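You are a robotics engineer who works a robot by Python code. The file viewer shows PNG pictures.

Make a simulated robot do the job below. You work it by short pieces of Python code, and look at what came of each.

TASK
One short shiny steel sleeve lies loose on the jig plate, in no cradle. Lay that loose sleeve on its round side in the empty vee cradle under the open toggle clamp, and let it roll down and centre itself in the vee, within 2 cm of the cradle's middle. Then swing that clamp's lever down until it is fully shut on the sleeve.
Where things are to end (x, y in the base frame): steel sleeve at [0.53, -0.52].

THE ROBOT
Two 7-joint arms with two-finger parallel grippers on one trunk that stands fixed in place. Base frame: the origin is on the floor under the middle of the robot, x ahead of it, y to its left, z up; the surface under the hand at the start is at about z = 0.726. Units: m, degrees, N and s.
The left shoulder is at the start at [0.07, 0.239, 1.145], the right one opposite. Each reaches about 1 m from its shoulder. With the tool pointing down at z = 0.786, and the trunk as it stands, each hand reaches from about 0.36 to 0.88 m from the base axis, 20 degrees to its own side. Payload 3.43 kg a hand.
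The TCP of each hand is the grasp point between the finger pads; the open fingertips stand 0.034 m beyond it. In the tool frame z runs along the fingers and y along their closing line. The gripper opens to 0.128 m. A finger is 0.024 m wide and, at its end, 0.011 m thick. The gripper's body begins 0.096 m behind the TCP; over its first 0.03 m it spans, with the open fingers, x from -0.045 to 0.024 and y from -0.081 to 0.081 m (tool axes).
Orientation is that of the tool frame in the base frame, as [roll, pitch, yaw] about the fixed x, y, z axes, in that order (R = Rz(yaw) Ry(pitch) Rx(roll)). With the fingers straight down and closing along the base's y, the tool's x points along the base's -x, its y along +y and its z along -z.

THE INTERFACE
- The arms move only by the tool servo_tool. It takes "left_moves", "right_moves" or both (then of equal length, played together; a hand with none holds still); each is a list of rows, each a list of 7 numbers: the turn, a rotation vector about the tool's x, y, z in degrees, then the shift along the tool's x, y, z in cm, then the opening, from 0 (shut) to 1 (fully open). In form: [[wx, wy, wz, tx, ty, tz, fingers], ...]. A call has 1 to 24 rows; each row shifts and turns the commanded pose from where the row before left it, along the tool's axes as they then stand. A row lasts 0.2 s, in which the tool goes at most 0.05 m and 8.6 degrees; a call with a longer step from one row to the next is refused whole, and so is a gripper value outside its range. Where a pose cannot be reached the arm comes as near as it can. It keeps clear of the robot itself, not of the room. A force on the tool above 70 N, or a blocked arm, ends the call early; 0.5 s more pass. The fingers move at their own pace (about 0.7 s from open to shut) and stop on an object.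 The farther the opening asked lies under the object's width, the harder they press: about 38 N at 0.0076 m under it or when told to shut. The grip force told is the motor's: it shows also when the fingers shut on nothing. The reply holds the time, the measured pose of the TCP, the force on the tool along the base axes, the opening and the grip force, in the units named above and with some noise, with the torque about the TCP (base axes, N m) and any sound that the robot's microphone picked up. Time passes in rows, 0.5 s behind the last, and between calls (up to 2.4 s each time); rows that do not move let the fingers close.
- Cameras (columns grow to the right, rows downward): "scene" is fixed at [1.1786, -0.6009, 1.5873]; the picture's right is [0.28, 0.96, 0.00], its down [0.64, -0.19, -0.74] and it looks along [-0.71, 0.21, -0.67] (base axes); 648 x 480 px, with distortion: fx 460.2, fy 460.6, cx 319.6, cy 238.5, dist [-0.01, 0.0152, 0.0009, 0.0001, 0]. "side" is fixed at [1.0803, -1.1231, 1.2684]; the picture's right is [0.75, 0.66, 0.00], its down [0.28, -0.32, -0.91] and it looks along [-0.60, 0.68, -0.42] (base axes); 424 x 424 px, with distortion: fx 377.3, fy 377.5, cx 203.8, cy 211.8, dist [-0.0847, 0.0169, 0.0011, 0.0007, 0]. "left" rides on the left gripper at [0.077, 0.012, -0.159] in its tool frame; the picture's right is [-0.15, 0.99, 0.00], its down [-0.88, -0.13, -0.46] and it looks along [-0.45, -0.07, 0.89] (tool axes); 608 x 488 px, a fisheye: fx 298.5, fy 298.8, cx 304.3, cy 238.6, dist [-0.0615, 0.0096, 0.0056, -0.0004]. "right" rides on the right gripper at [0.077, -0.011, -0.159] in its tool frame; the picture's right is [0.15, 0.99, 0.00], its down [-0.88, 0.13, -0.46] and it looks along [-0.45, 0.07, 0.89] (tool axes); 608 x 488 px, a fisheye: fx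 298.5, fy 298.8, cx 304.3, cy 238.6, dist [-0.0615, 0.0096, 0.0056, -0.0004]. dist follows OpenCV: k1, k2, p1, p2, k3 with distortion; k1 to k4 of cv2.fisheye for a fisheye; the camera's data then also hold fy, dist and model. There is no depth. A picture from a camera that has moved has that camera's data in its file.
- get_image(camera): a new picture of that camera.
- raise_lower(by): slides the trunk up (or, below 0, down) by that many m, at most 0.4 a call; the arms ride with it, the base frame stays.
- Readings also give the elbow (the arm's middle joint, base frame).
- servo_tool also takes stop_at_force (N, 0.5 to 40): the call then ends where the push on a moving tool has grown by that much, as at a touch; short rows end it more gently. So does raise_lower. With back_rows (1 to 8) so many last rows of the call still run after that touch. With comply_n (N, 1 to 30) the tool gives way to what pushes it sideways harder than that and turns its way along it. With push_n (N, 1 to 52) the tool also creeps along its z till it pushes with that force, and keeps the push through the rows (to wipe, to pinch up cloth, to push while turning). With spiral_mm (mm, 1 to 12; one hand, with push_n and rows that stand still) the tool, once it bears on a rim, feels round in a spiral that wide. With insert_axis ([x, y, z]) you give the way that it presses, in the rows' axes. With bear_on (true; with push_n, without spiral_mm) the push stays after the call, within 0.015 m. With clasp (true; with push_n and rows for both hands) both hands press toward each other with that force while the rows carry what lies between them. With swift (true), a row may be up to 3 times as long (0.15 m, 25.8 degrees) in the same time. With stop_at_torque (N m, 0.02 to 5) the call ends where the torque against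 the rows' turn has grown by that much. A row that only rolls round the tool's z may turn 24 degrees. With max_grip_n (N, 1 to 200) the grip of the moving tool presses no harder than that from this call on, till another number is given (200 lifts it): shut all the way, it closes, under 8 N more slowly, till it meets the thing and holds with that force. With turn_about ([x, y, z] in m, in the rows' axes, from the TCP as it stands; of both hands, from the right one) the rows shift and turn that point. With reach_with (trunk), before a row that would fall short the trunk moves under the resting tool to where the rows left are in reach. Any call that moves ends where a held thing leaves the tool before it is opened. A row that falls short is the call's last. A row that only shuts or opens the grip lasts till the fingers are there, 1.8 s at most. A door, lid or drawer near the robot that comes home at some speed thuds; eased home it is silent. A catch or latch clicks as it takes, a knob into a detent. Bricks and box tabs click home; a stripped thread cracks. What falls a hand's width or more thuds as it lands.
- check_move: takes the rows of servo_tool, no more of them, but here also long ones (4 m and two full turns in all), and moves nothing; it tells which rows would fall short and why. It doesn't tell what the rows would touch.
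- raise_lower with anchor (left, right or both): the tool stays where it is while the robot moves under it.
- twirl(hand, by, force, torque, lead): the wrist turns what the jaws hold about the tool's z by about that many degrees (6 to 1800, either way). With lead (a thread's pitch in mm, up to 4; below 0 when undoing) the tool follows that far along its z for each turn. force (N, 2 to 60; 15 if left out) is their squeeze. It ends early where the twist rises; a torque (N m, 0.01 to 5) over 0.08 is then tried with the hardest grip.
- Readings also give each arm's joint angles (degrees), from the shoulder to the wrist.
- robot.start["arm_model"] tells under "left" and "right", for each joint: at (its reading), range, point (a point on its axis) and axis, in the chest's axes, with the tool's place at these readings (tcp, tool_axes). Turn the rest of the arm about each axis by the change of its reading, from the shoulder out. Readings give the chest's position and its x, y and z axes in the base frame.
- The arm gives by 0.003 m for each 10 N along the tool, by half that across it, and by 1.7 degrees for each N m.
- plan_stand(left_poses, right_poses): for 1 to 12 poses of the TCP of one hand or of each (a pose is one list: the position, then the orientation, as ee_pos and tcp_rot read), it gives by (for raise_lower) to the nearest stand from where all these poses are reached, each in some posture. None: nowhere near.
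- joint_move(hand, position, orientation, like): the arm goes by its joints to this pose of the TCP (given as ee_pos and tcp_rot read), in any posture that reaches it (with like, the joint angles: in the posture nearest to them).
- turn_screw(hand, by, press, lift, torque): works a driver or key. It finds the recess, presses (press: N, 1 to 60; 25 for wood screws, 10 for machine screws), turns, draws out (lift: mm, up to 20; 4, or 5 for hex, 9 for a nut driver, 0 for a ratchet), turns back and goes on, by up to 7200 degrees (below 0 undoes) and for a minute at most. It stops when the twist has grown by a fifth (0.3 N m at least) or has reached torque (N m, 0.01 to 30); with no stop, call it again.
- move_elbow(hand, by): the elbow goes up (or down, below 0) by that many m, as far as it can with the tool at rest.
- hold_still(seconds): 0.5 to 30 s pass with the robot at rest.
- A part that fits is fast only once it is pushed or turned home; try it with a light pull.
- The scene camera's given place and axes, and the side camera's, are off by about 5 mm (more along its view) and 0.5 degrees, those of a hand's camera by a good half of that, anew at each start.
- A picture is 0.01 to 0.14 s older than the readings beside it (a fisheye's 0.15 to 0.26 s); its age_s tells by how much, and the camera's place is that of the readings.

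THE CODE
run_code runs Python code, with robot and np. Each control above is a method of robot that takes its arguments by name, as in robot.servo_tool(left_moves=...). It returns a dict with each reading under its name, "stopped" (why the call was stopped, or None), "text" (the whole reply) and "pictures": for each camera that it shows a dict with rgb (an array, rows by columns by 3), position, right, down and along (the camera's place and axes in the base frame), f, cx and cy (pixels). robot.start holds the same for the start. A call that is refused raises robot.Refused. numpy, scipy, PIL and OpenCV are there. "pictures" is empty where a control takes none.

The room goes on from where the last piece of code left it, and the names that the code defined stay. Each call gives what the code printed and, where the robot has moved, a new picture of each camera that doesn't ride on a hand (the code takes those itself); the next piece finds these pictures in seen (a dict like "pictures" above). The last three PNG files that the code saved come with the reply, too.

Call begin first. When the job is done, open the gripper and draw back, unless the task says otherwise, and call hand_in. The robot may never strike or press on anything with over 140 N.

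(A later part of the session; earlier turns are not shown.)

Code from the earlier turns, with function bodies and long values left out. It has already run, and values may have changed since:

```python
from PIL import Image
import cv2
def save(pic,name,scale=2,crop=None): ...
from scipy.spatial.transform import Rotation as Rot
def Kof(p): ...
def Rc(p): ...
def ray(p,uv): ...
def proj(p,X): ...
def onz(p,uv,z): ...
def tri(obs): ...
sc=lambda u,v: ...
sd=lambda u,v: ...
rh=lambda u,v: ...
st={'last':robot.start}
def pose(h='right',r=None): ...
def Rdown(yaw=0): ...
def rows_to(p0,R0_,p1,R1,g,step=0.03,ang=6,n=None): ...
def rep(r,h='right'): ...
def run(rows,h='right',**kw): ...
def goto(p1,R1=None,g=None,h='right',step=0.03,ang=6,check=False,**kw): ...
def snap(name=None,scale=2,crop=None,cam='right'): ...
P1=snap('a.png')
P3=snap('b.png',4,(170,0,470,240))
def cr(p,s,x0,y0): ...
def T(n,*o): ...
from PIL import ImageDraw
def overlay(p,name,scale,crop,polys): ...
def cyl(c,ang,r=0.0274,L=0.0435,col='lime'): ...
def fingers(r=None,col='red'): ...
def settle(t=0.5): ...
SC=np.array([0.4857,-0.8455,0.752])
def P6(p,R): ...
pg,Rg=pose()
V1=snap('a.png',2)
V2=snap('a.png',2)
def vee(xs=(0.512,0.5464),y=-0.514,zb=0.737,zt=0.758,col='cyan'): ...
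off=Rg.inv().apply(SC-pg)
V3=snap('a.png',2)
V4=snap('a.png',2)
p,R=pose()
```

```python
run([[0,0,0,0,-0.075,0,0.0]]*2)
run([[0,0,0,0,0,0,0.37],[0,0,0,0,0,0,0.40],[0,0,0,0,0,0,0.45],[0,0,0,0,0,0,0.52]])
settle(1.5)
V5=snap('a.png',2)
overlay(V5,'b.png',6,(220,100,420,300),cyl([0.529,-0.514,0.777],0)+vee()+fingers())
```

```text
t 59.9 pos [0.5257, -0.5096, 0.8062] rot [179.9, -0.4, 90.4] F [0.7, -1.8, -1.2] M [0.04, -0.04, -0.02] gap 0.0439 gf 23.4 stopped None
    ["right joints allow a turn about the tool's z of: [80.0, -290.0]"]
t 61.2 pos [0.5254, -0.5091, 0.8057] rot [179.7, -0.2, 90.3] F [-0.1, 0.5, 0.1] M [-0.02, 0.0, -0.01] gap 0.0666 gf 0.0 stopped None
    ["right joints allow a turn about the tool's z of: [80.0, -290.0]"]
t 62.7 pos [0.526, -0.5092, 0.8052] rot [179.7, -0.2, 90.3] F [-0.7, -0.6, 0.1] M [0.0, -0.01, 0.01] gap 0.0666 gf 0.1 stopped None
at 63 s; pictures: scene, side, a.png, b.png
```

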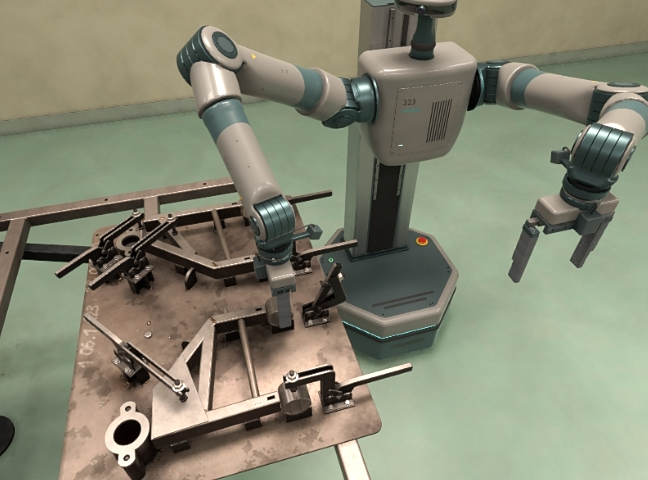

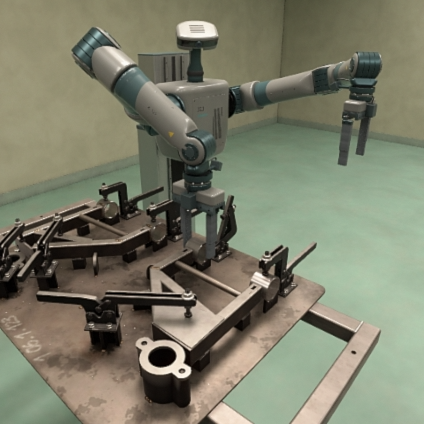

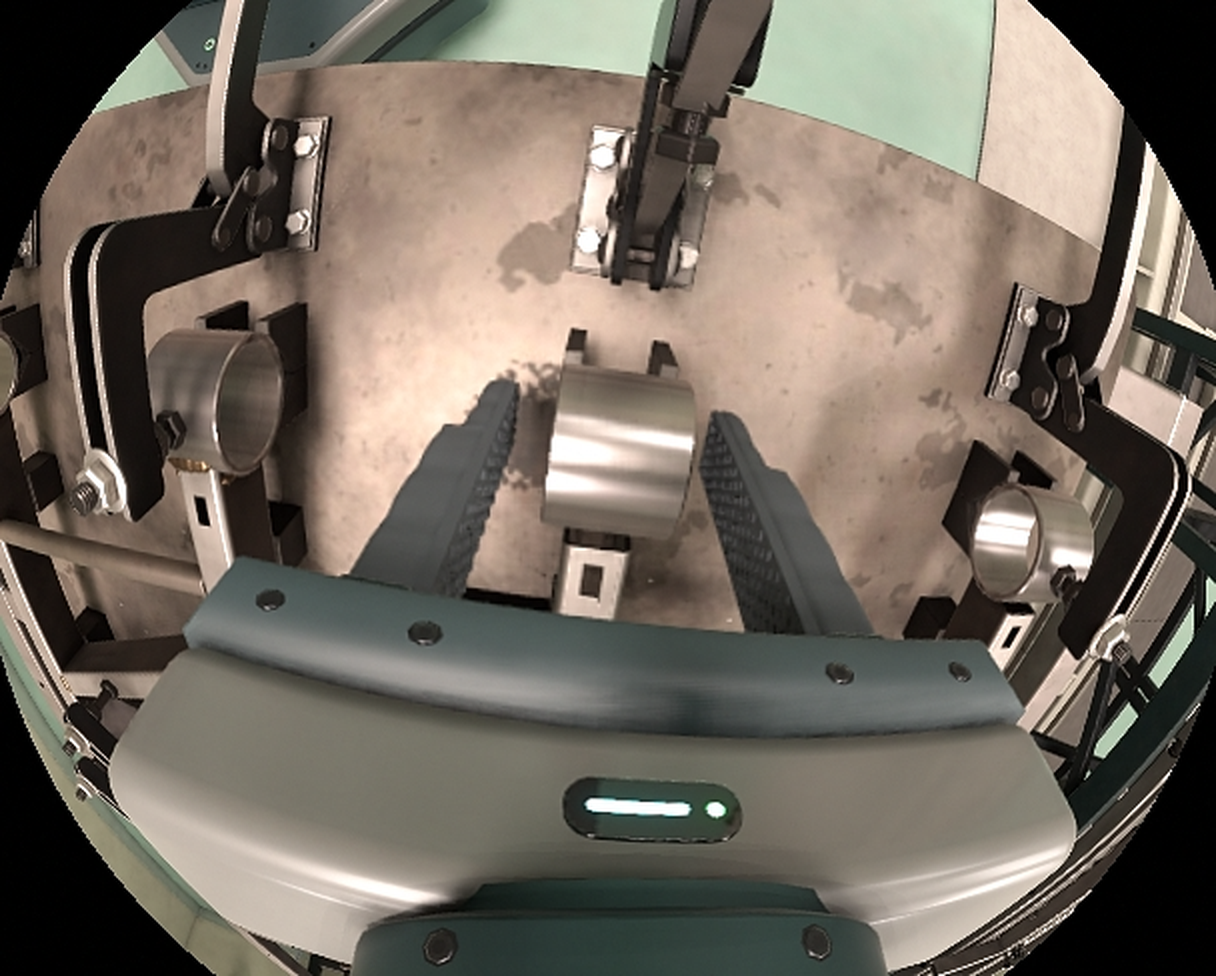

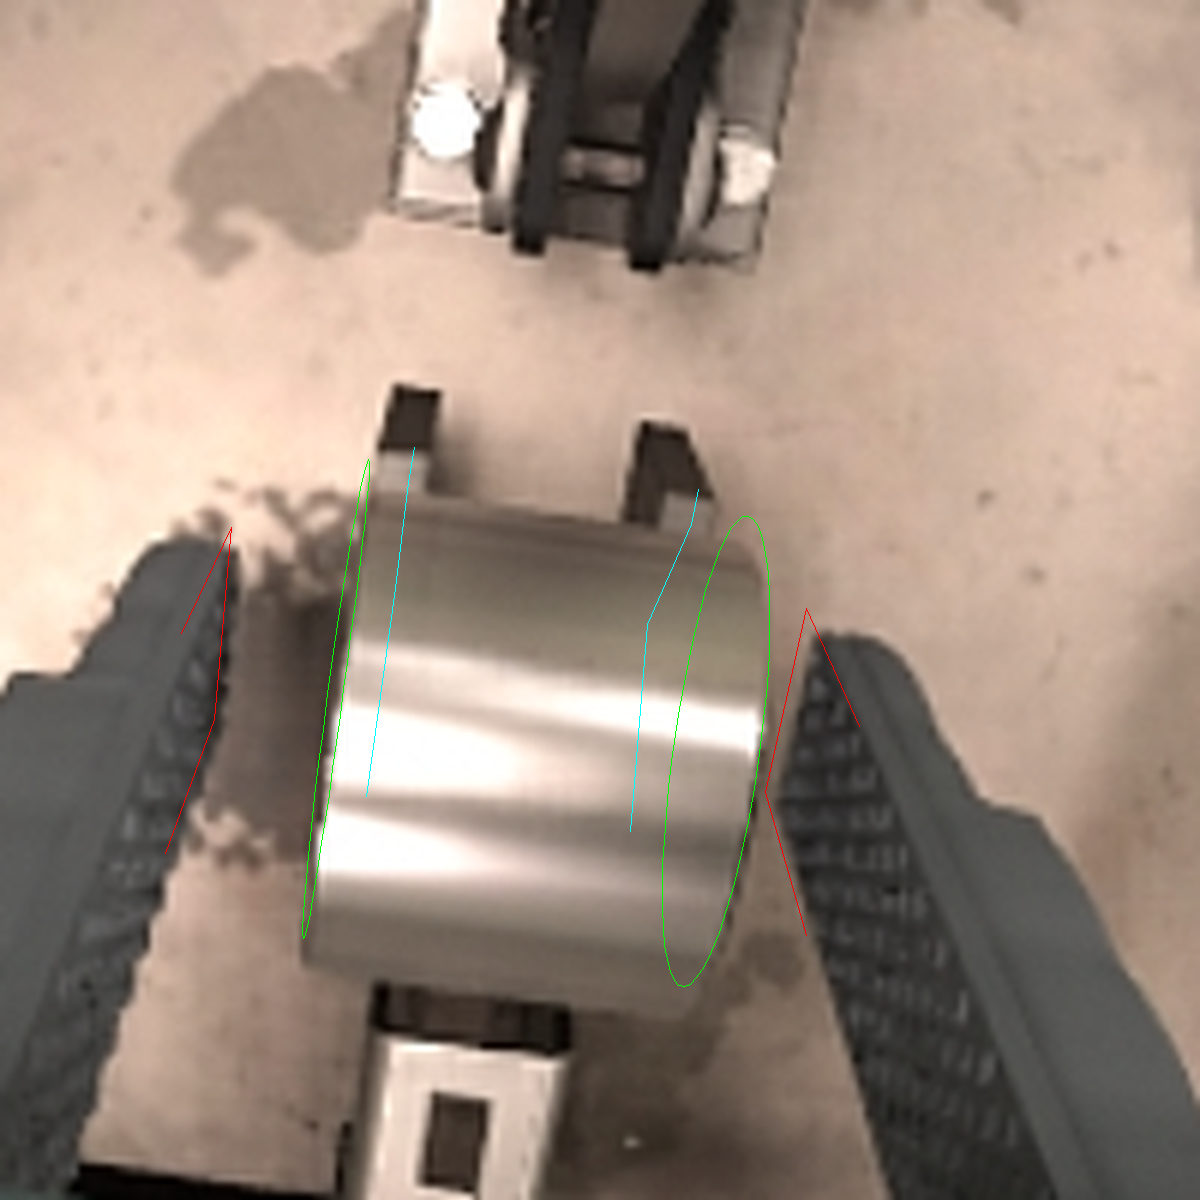

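```python
p,R=pose()
goto([0.528,-0.512,0.87],Rdown(-90),g=0.55,step=0.01,stop_at_force=5)
goto([0.528,-0.512,0.96],Rdown(-90),g=0.55,step=0.025)
def ortho(p,x,name=None,y0=-0.56,y1=-0.24,z0=0.71,z1=0.91,res=4000,gain=1.0,polys=()):
    ys=np.arange(y0,y1,1/res);zs=np.arange(z1,z0,-1/res)
    Y,Z=np.meshgrid(ys,zs);X=np.stack([np.full(Y.size,x),Y.ravel(),Z.ravel()],1)
    u=proj(p,X).reshape(*Y.shape,2).astype(np.float32)
    a=cv2.remap(np.asarray(p['rgb'],np.uint8),u[...,0],u[...,1],cv2.INTER_CUBIC)
    a=(255*(a/255.)**(1/gain)).astype(np.uint8)
    im=Image.fromarray(a);d=ImageDraw.Draw(im)
    for y in np.arange(np.ceil(y0/.02)*.02,y1,.02):
        for z in np.arange(np.ceil(z0/.02)*.02,z1,.02):
            c=((y-y0)*res,(z1-z)*res);d.ellipse([c[0]-1.5,c[1]-1.5,c[0]+1.5,c[1]+1.5],fill='yellow')
        d.text(((y-y0)*res,2),'%.2f'%y,fill='blue')
    for z in np.arange(np.ceil(z0/.02)*.02,z1,.02): d.text((2,(z1-z)*res),'%.2f'%z,fill='blue')
    for P,col in polys: d.line([((y-y0)*res,(z1-z)*res) for y,z in P],fill=col)
    if name: im.save(name)
    return im
v2=cr(V2,2,0,0);v5=cr(V5,2,0,0);v1=cr(V1,2,0,0);p1f=cr(P1,2,0,0)
T('nb spindle top',v2(172,324),v5(80,497),v1(281,313),p1f(423,272))
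T('nb bolt front +x',v2(358,145),v5(298,222),v1(412,176),p1f(578,291))
T('nb bolt rear +x',v2(365,84),v5(306,145),v1(417,126),p1f(622,294))
ortho(V5,0.375,'a.png',gain=1.8)
ortho(P1,0.520,'b.png',gain=1.8)
ortho(P3,0.538,'c.png',gain=1.8)
```

```text
t 65.8 pos [0.5293, -0.5121, 0.8724] rot [180.0, 0.1, 89.8] F [1.0, -0.6, 0.1] M [0.02, 0.02, -0.01] gap 0.0708 gf 0.0 stopped None
    ["right joints allow a turn about the tool's z of: [80.0, -280.0]"]
t 67.3 pos [0.5291, -0.5115, 0.9589] rot [179.9, 0.0, 90.2] F [0.0, 0.1, -0.8] M [-0.02, -0.02, 0.01] gap 0.0708 gf 0.0 stopped None
    ["right joints allow a turn about the tool's z of: [80.0, -280.0]"]
nb spindle top [ 0.3669 -0.5164  0.8598] [[0.9, -2.0], [0.2, 0.2], [-0.6, -1.0], [-2.2, 0.1]]
nb bolt front +x [ 0.3884 -0.4484  0.7388] [[1.2, -2.8], [0.1, -1.8], [-0.0, -1.9], [-5.2, -1.0]]
nb bolt rear +x [ 0.3865 -0.4155  0.7361] [[1.2, -1.4], [-0.6, -1.0], [0.3, -1.0], [-2.8, -0.9]]
at 67 s; pictures: scene, side, a.png, b.png, c.png
```

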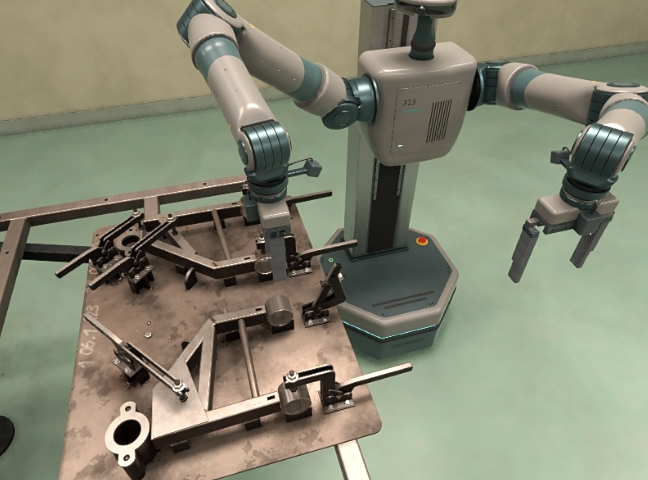

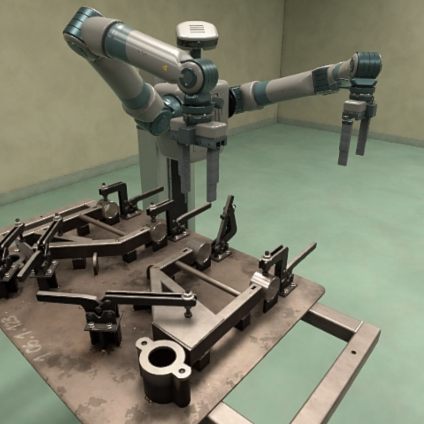

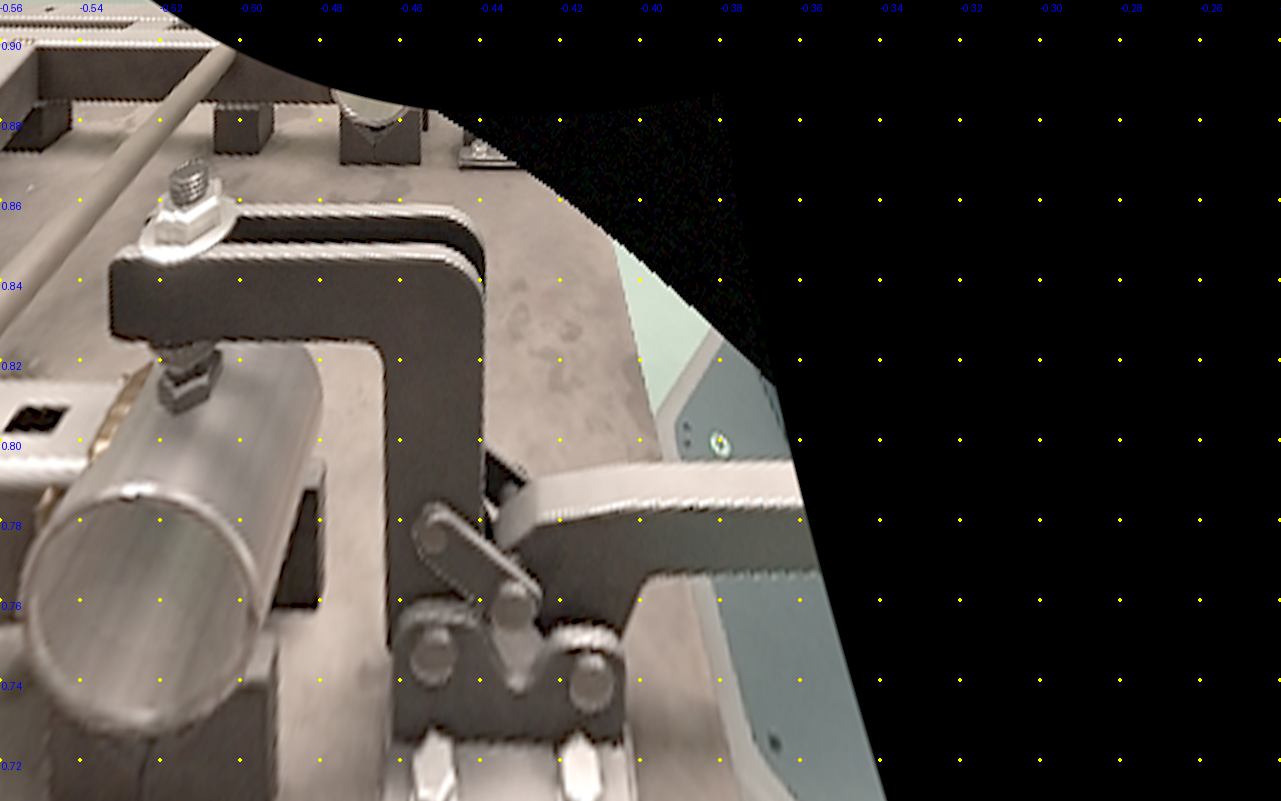

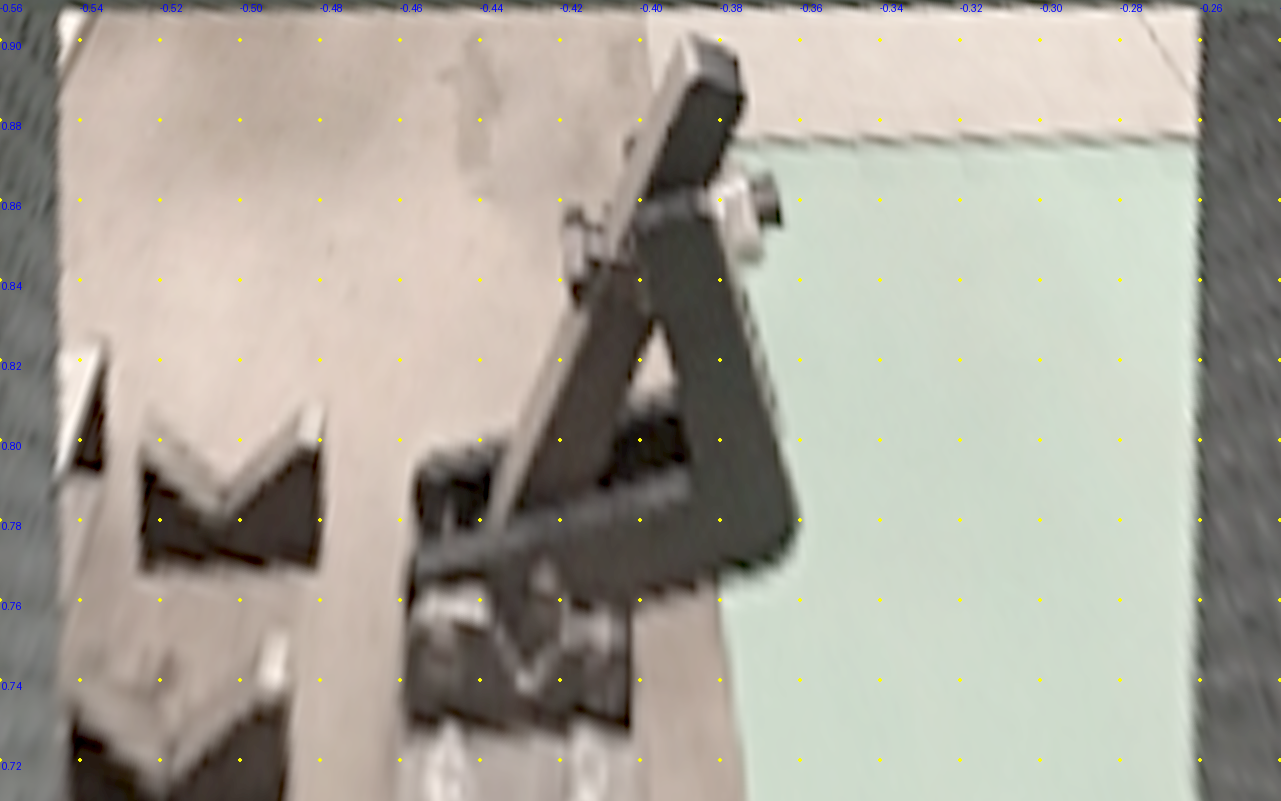

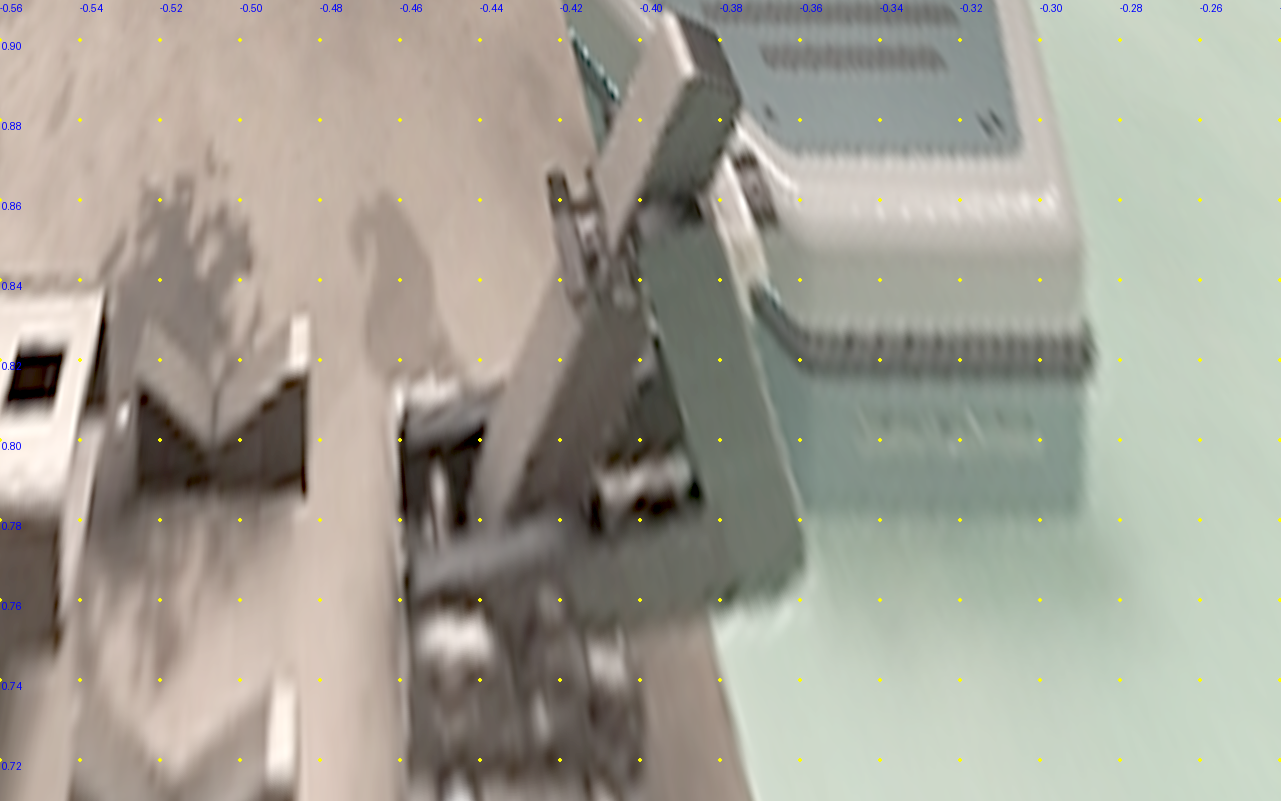

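```python
B=np.array([-0.412,0.744]); XL=0.529
def lever_pt(phi,u,n):
    c,s=np.cos(np.radians(phi)),np.sin(np.radians(phi))
    return np.array([XL,B[0]+u*c-n*s,B[1]+u*s+n*c])
def Rt(t): return Rot.from_euler('x',-t,degrees=True)*Rdown(0)
E=np.array([0,0.0105,0.0335])
def tcp_for(phi,u,n,t): return lever_pt(phi,u,n)-Rt(t).apply(E)
def lever_poly(phi,col='lime'):
    return [(np.array([lever_pt(phi,u,n) for u,n in [(0.02,0.037),(0.139,0.037),(0.139,0.023),(0.02,0.021)]])+[dx,0,0],col) for dx in(-0.005,0.005)]
run([[0,0,0,0,0,0,0.0]])
goto([0.529,-0.45,0.97],Rt(0),g=0)
tp=tcp_for(65.5,0.16,0.052,20); print(tp)
goto(tp,Rt(20),g=0,check=True)
goto(tp,Rt(20),g=0,step=0.015,ang=4)
settle()
print(st['last']['right_joint angles'],st['last']['right_elbow'])
L1=snap('a.png',2)
overlay(L1,'b.png',5,(150,70,390,290),cyl([0.529,-0.516,0.777],0)+lever_poly(65.5)+fingers())
```

```text
t 70.1 pos [0.5297, -0.5132, 0.9598] rot [180.0, 0.0, 90.3] F [-0.1, 0.3, 0.2] M [0.01, 0.03, -0.02] gap 0.0001 gf 12.8 stopped None
    ["right joints allow a turn about the tool's z of: [80.0, -280.0]"]
t 73.6 pos [0.5274, -0.4492, 0.9689] rot [-179.9, -0.1, -179.9] F [-0.1, 0.0, -0.1] M [0.04, 0.01, 0.0] gap 0.0001 gf 13.4 stopped None
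    ["right joints allow a turn about the tool's z of: [160.0, -200.0]"]
[ 0.529  -0.3914  0.9462]
every row is in reach
t 75.4 pos [0.5283, -0.3917, 0.9451] rot [-160.2, 0.1, 180.0] F [-0.3, -0.4, 0.0] M [0.0, 0.0, 0.0] gap 0.0001 gf 13.0 stopped None
    ["right joints allow a turn about the tool's z of: [130.0, -220.0]"]
t 75.9 pos [0.5285, -0.3915, 0.945] rot [-160.2, 0.1, -179.9] F [0.4, -0.2, -0.2] M [-0.02, -0.01, 0.03] gap 0.0001 gf 12.2 stopped None
[-32.4, 139.4, 31.7, 112.9, 110.2, -80.1, 47.2] [0.2742, -0.5038, 1.2898]
at 76 s; pictures: scene, side, a.png, b.png
```

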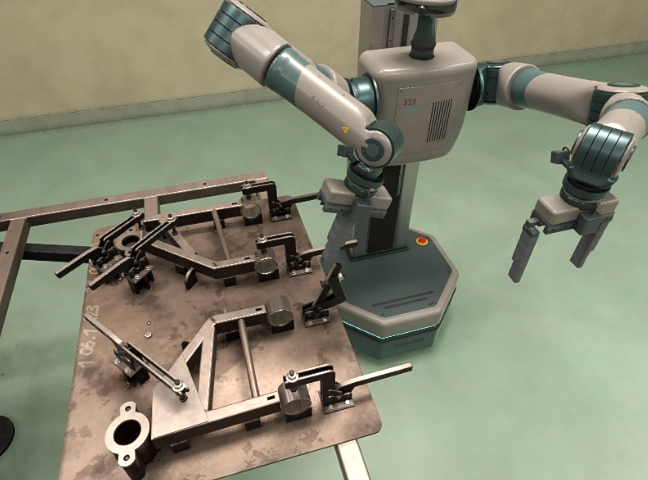

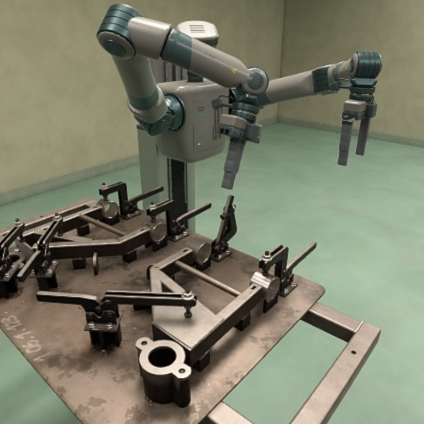

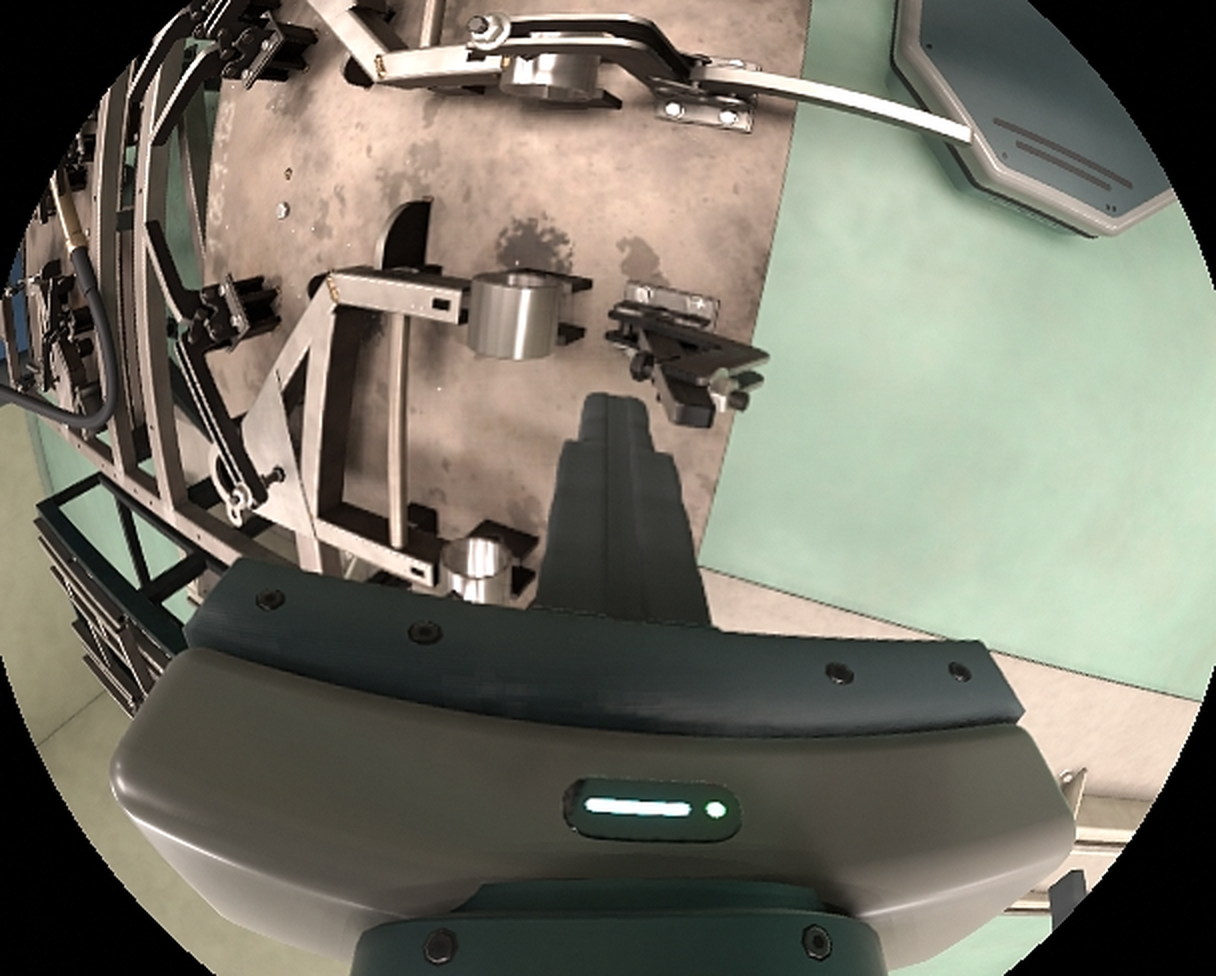

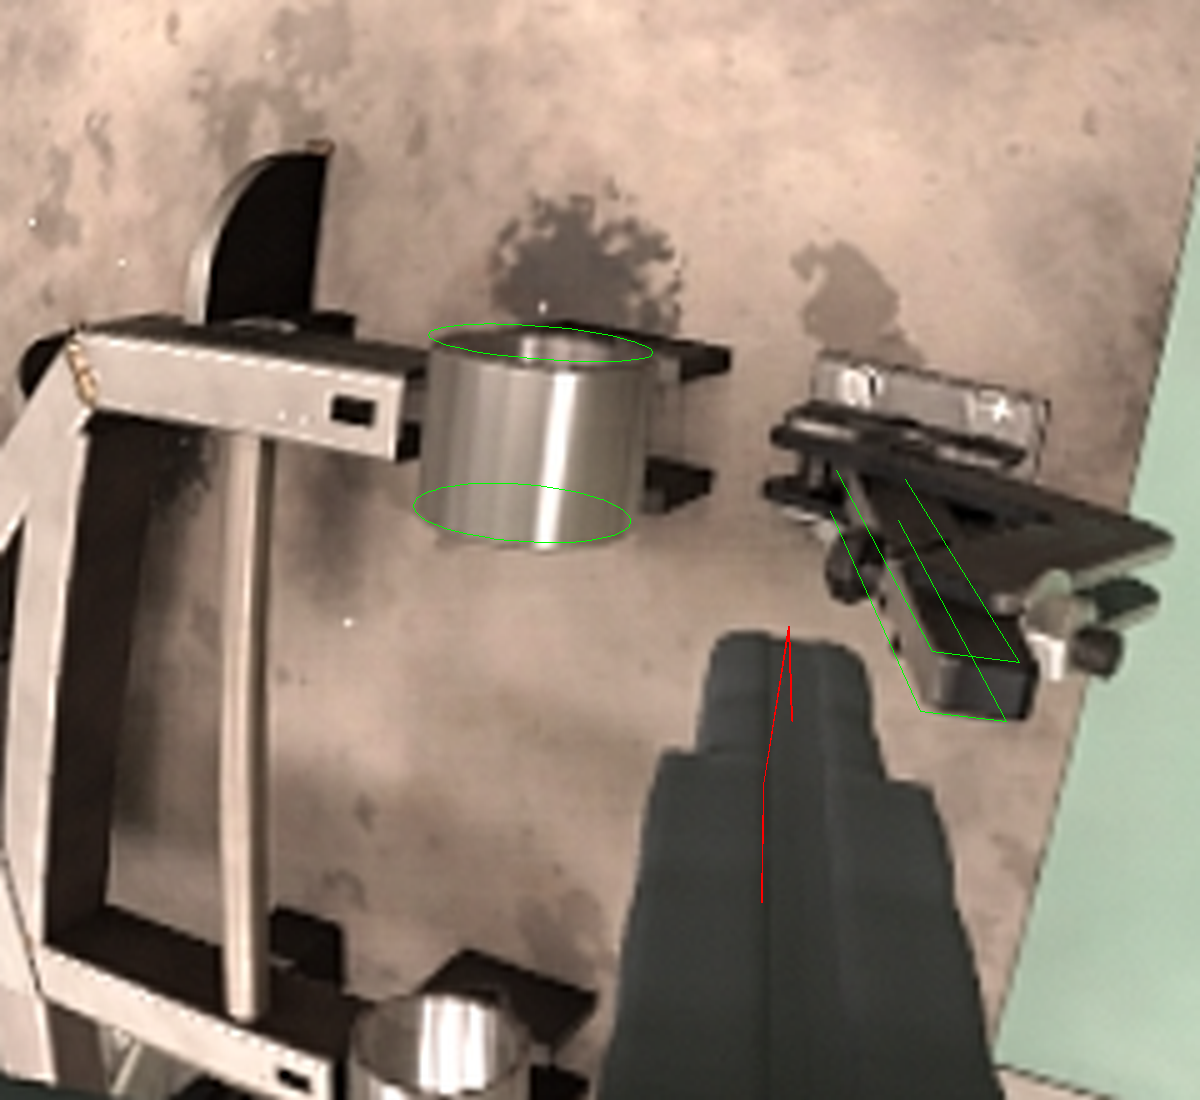

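```python
def wp(phi):
    f=np.clip((65.5-phi)/65.5,0,1)
    u=0.125-0.008*np.clip((50-phi)/30,0,1)
    t=20*np.clip((phi-15)/35,0,1)
    return tcp_for(phi,u,0.037,t),Rt(t)
def arc_rows(phis,start=None):
    rows=[];prev=start or wp(phis[0])
    for ph in (phis if start else phis[1:]):
        w=wp(ph);rows+=rows_to(prev[0],prev[1],w[0],w[1],0,n=1);prev=w
    return rows
goto(wp(69.5)[0],Rt(20),g=0,step=0.006,stop_at_force=4)
settle()
print(robot.check_move(right_moves=arc_rows(list(np.linspace(66,-5,20)),pose()))['text'])
L2=snap()
overlay(L2,'a.png',5,(180,90,420,290),lever_poly(65.5)+fingers())
r=run(arc_rows(list(np.arange(68,49.9,-1.5)),pose()),stop_at_force=15)
settle()
L3=snap()
overlay(L3,'b.png',5,(150,70,390,290),lever_poly(50)+fingers())
```

```text
t 77.9 pos [0.5287, -0.4003, 0.9104] rot [-159.7, -0.2, 179.5] F [0.4, -0.1, 0.2] M [-0.01, -0.01, -0.01] gap 0.0001 gf 12.3 stopped None
    ["right joints allow a turn about the tool's z of: [120.0, -220.0]"]
t 78.5 pos [0.5287, -0.4003, 0.9103] rot [-159.7, -0.2, 179.5] F [0.1, -0.3, -0.2] M [0.0, -0.01, -0.02] gap 0.0001 gf 13.4 stopped None
every row is in reach
t 81.5 pos [0.5303, -0.3604, 0.8993] rot [-159.9, 0.3, 180.0] F [0.1, -2.9, 2.7] M [-0.11, 0.01, -0.01] gap 0.0001 gf 12.9 stopped None
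    ["right joints allow a turn about the tool's z of: [120.0, -230.0]"]
t 82.0 pos [0.5303, -0.3603, 0.8993] rot [-160.1, 0.4, 180.0] F [0.8, -3.2, 2.4] M [-0.11, -0.01, -0.02] gap 0.0001 gf 12.9 stopped None
at 82 s; pictures: scene, side, a.png, b.png
```

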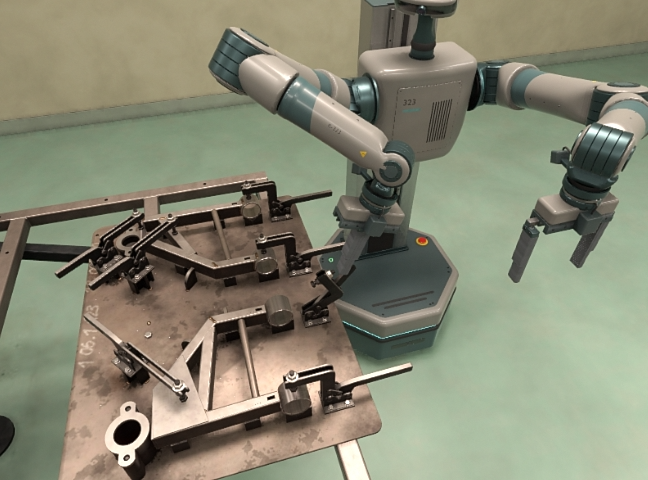

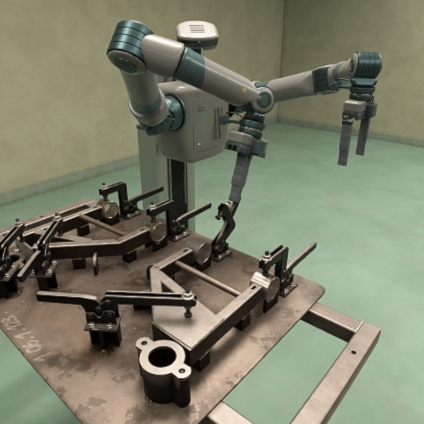

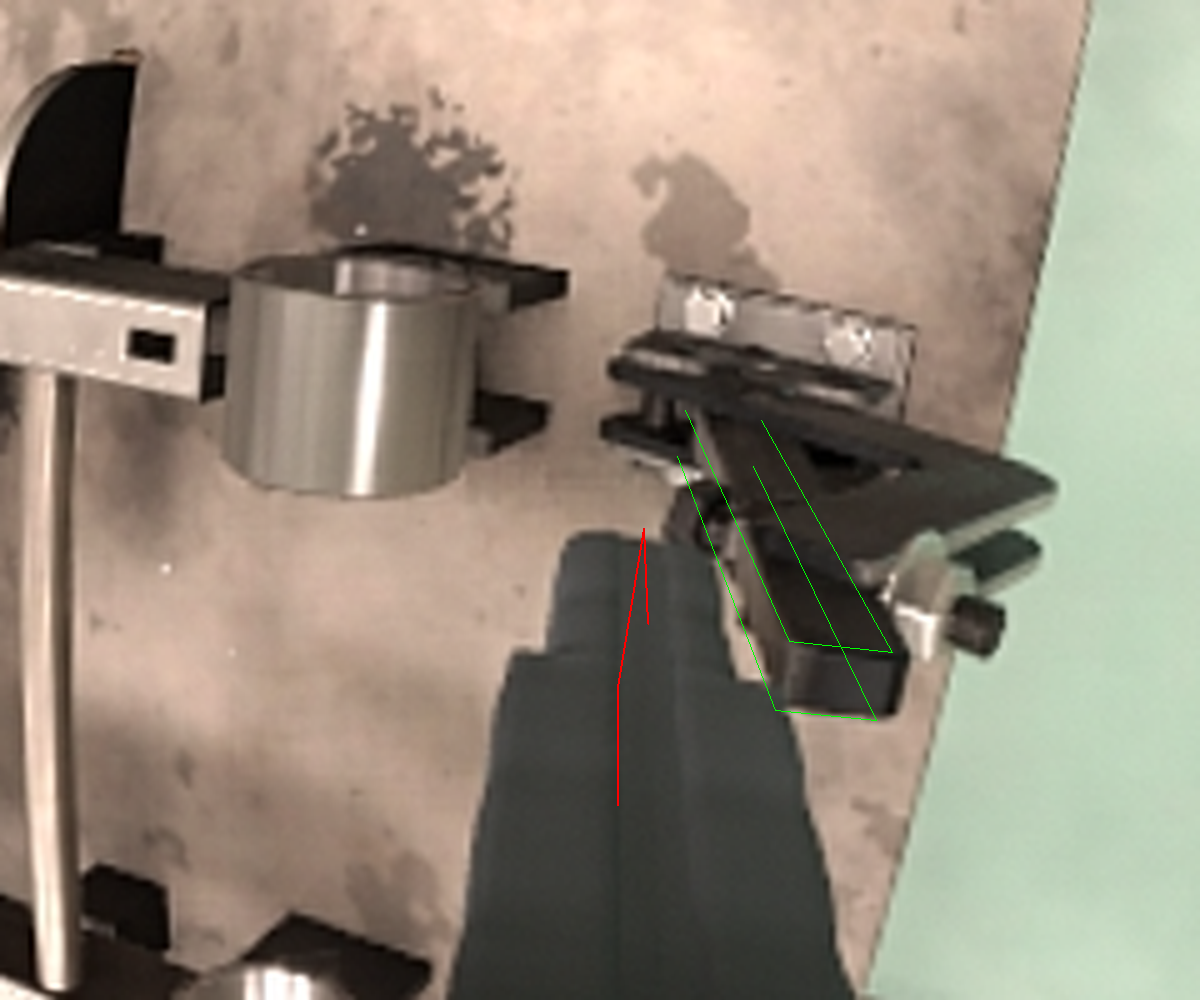

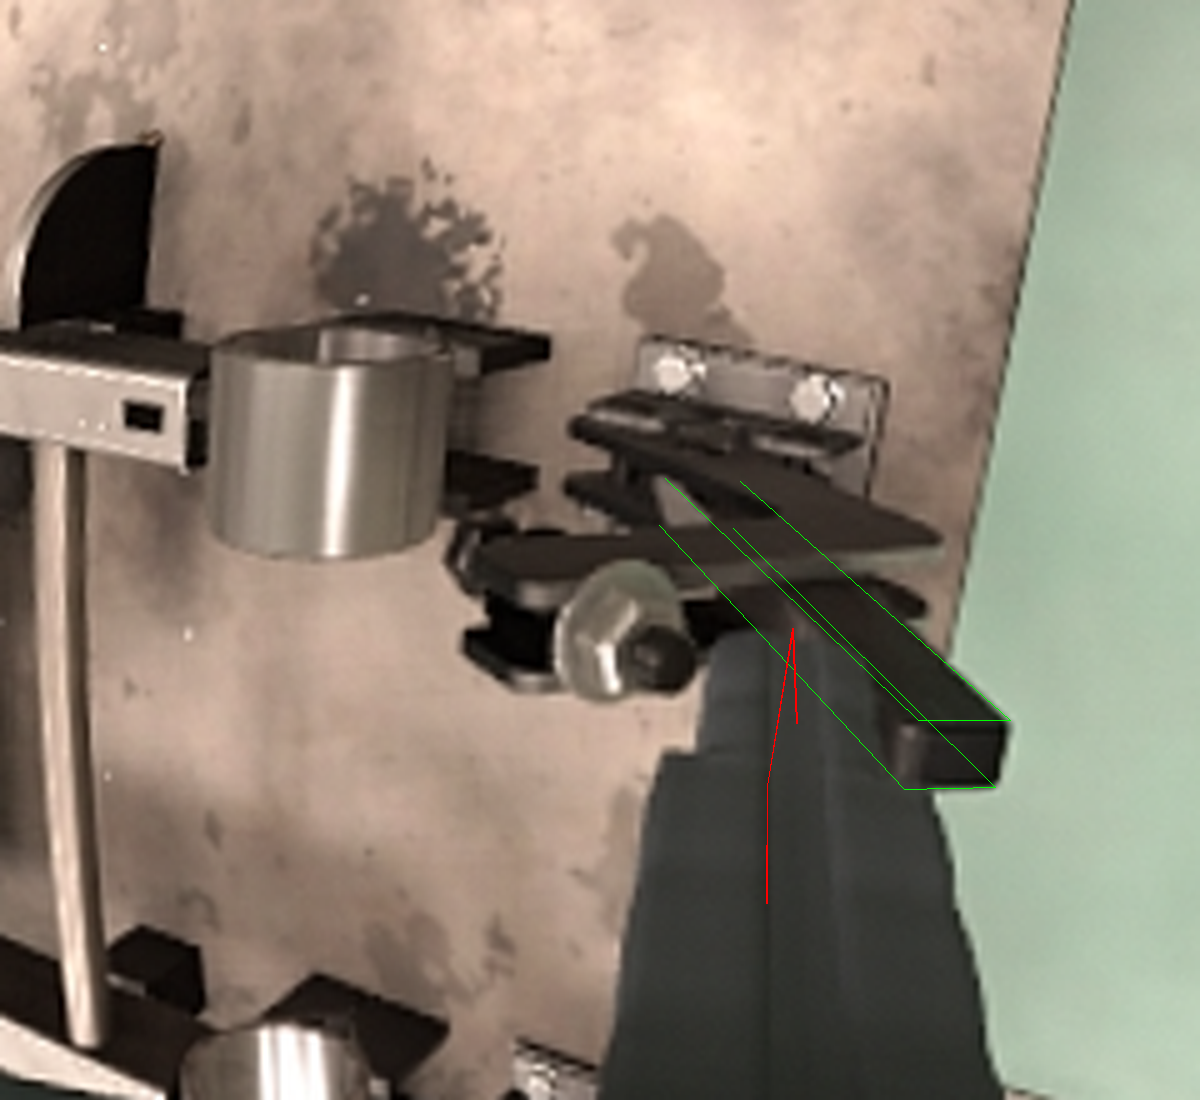

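```python
r=run(arc_rows(list(np.arange(50,19.9,-1.5))),stop_at_force=15)
settle()
L4=snap()
overlay(L4,'a.png',4,(110,70,410,300),lever_poly(20)+fingers())
```

```text
t 86.8 pos [0.5308, -0.323, 0.855] rot [-177.8, 0.0, -179.8] F [0.0, 0.8, 3.4] M [0.07, 0.02, -0.02] gap 0.0001 gf 13.3 stopped None
    ["right joints allow a turn about the tool's z of: [130.0, -230.0]"]
t 87.3 pos [0.5308, -0.3231, 0.8549] rot [-177.8, 0.0, -179.8] F [-0.7, 1.3, 2.9] M [0.08, 0.04, -0.02] gap 0.0001 gf 13.3 stopped None
at 87 s; pictures: scene, side, a.png
```

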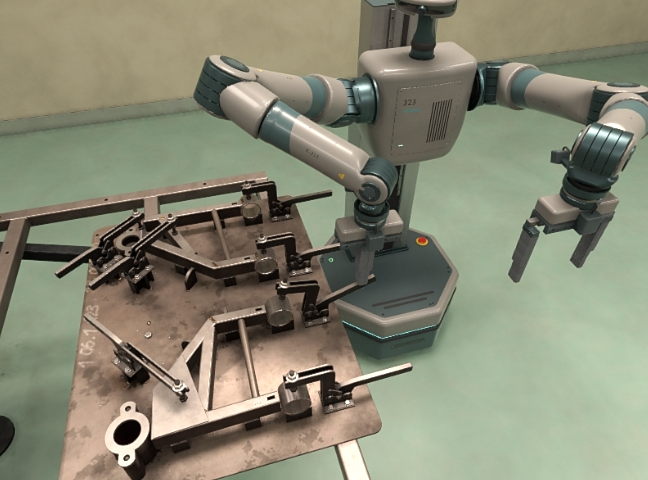

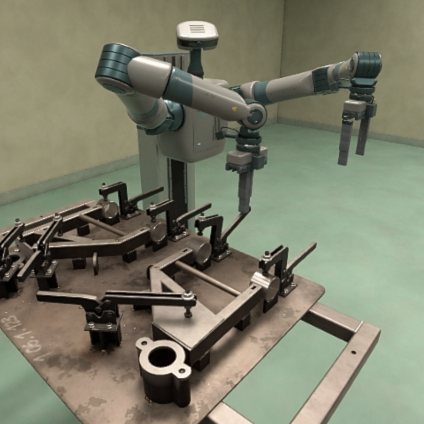

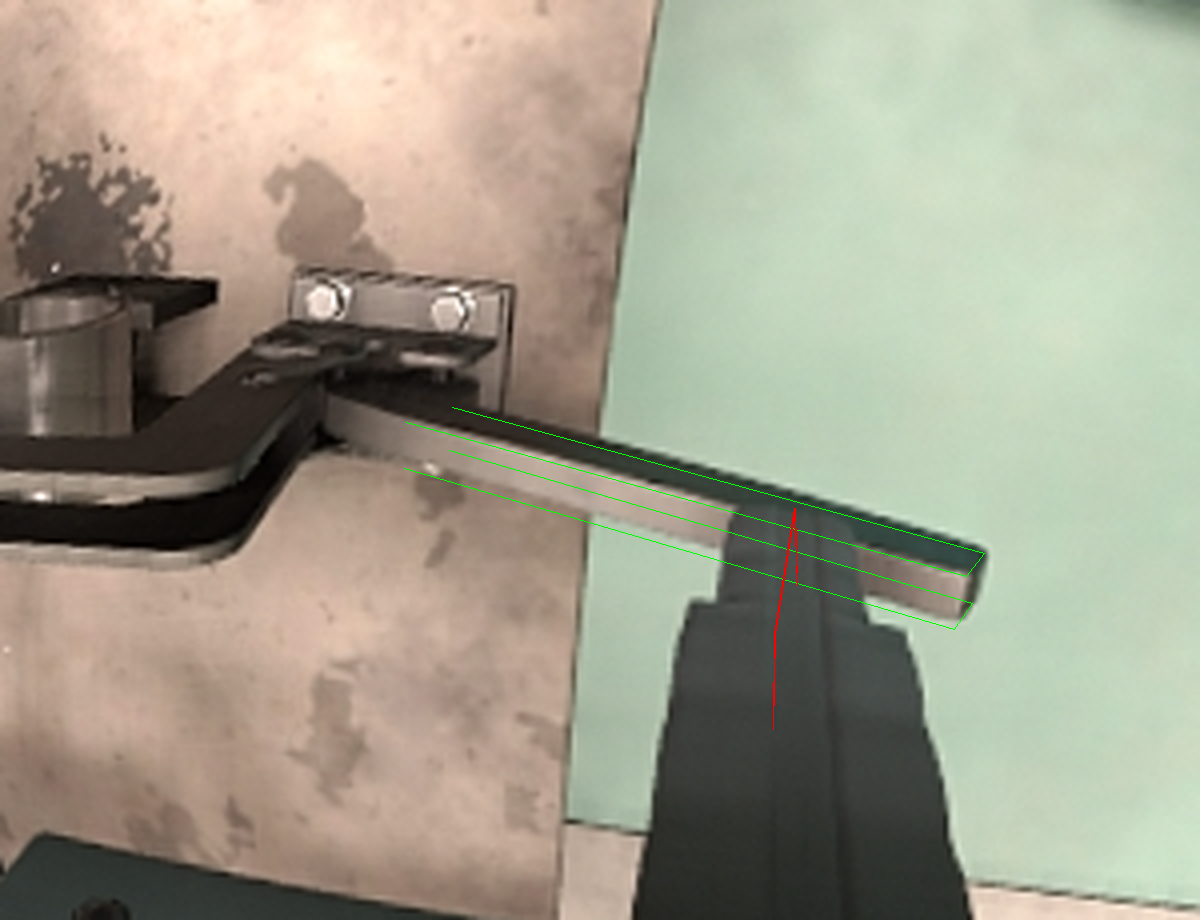

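```python
def phi_now():
    p,R=pose();e=p+R.apply(E);d=e[1:]-B;r_=np.linalg.norm(d)
    return np.degrees(np.arctan2(d[1],d[0])-np.arcsin(0.037/r_))
cur=20.0
for nxt in [16,12,10,8,6,4,2,0]:
    r=run(arc_rows(list(np.arange(cur,nxt-0.01,-1.0))),stop_at_force=20)
    cur=nxt;print('cmd',cur,'meas phi',round(phi_now(),1))
    if r['stopped'] or np.linalg.norm(r['right_ft_force'])>35: break
settle()
L5=snap()
overlay(L5,'a.png',4,(60,70,380,300),lever_poly(0)+fingers())
```

```text
t 88.7 pos [0.5306, -0.3203, 0.847] rot [-179.7, 0.1, -179.9] F [-0.8, 1.5, 3.0] M [0.05, 0.03, 0.01] gap 0.0001 gf 12.7 stopped None
    ["right joints allow a turn about the tool's z of: [130.0, -220.0]"]
cmd 16 meas phi 16.8
t 90.0 pos [0.5308, -0.3165, 0.8394] rot [179.4, 0.2, -179.9] F [-0.6, 1.9, 3.3] M [0.1, 0.02, 0.03] gap 0.0001 gf 12.6 stopped None
    ["right joints allow a turn about the tool's z of: [130.0, -220.0]"]
cmd 12 meas phi 12.8
t 90.7 pos [0.5309, -0.3152, 0.8359] rot [179.4, 0.1, -179.9] F [-0.7, 2.1, 3.5] M [0.1, 0.04, -0.01] gap 0.0001 gf 12.5 stopped None
    ["right joints allow a turn about the tool's z of: [130.0, -220.0]"]
cmd 10 meas phi 10.9
t 91.8 pos [0.5307, -0.3136, 0.8296] rot [179.6, 0.1, -179.9] F [0.3, 0.2, 0.7] M [-0.01, 0.01, -0.02] gap 0.0001 gf 12.6 stopped None
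    ["right joints allow a turn about the tool's z of: [130.0, -230.0]"]
cmd 8 meas phi 7.7
t 92.7 pos [0.5295, -0.3116, 0.8278] rot [179.7, 0.0, -179.9] F [-0.6, -0.8, 0.2] M [-0.01, 0.0, 0.01] gap 0.0001 gf 13.4 stopped None
    ["right joints allow a turn about the tool's z of: [130.0, -230.0]", 'heard: click']
cmd 6 meas phi 6.7
t 93.5 pos [0.53, -0.3098, 0.8211] rot [179.7, 0.0, -179.9] F [-0.3, 0.4, 0.9] M [-0.03, -0.02, 0.0] gap 0.0001 gf 12.5 stopped None
    ["right joints allow a turn about the tool's z of: [120.0, -230.0]"]
cmd 4 meas phi 3.3
t 94.4 pos [0.5303, -0.3079, 0.8188] rot [179.7, 0.0, -179.8] F [-0.6, -0.3, 1.0] M [0.0, -0.01, -0.02] gap 0.0001 gf 12.9 stopped None
    ["right joints allow a turn about the tool's z of: [120.0, -230.0]"]
cmd 2 meas phi 2.2
t 95.1 pos [0.5302, -0.3077, 0.8188] rot [179.8, 0.3, -179.8] F [0.6, -5.0, 9.9] M [-0.15, 0.07, 0.01] gap 0.0001 gf 13.0 stopped None
    ["right joints allow a turn about the tool's z of: [120.0, -230.0]"]
cmd 0 meas phi 2.1
t 95.6 pos [0.5303, -0.3076, 0.8188] rot [180.0, 0.2, -179.8] F [-0.5, -6.1, 11.5] M [-0.18, 0.08, 0.02] gap 0.0001 gf 13.2 stopped None
at 96 s; pictures: scene, side, a.png
```

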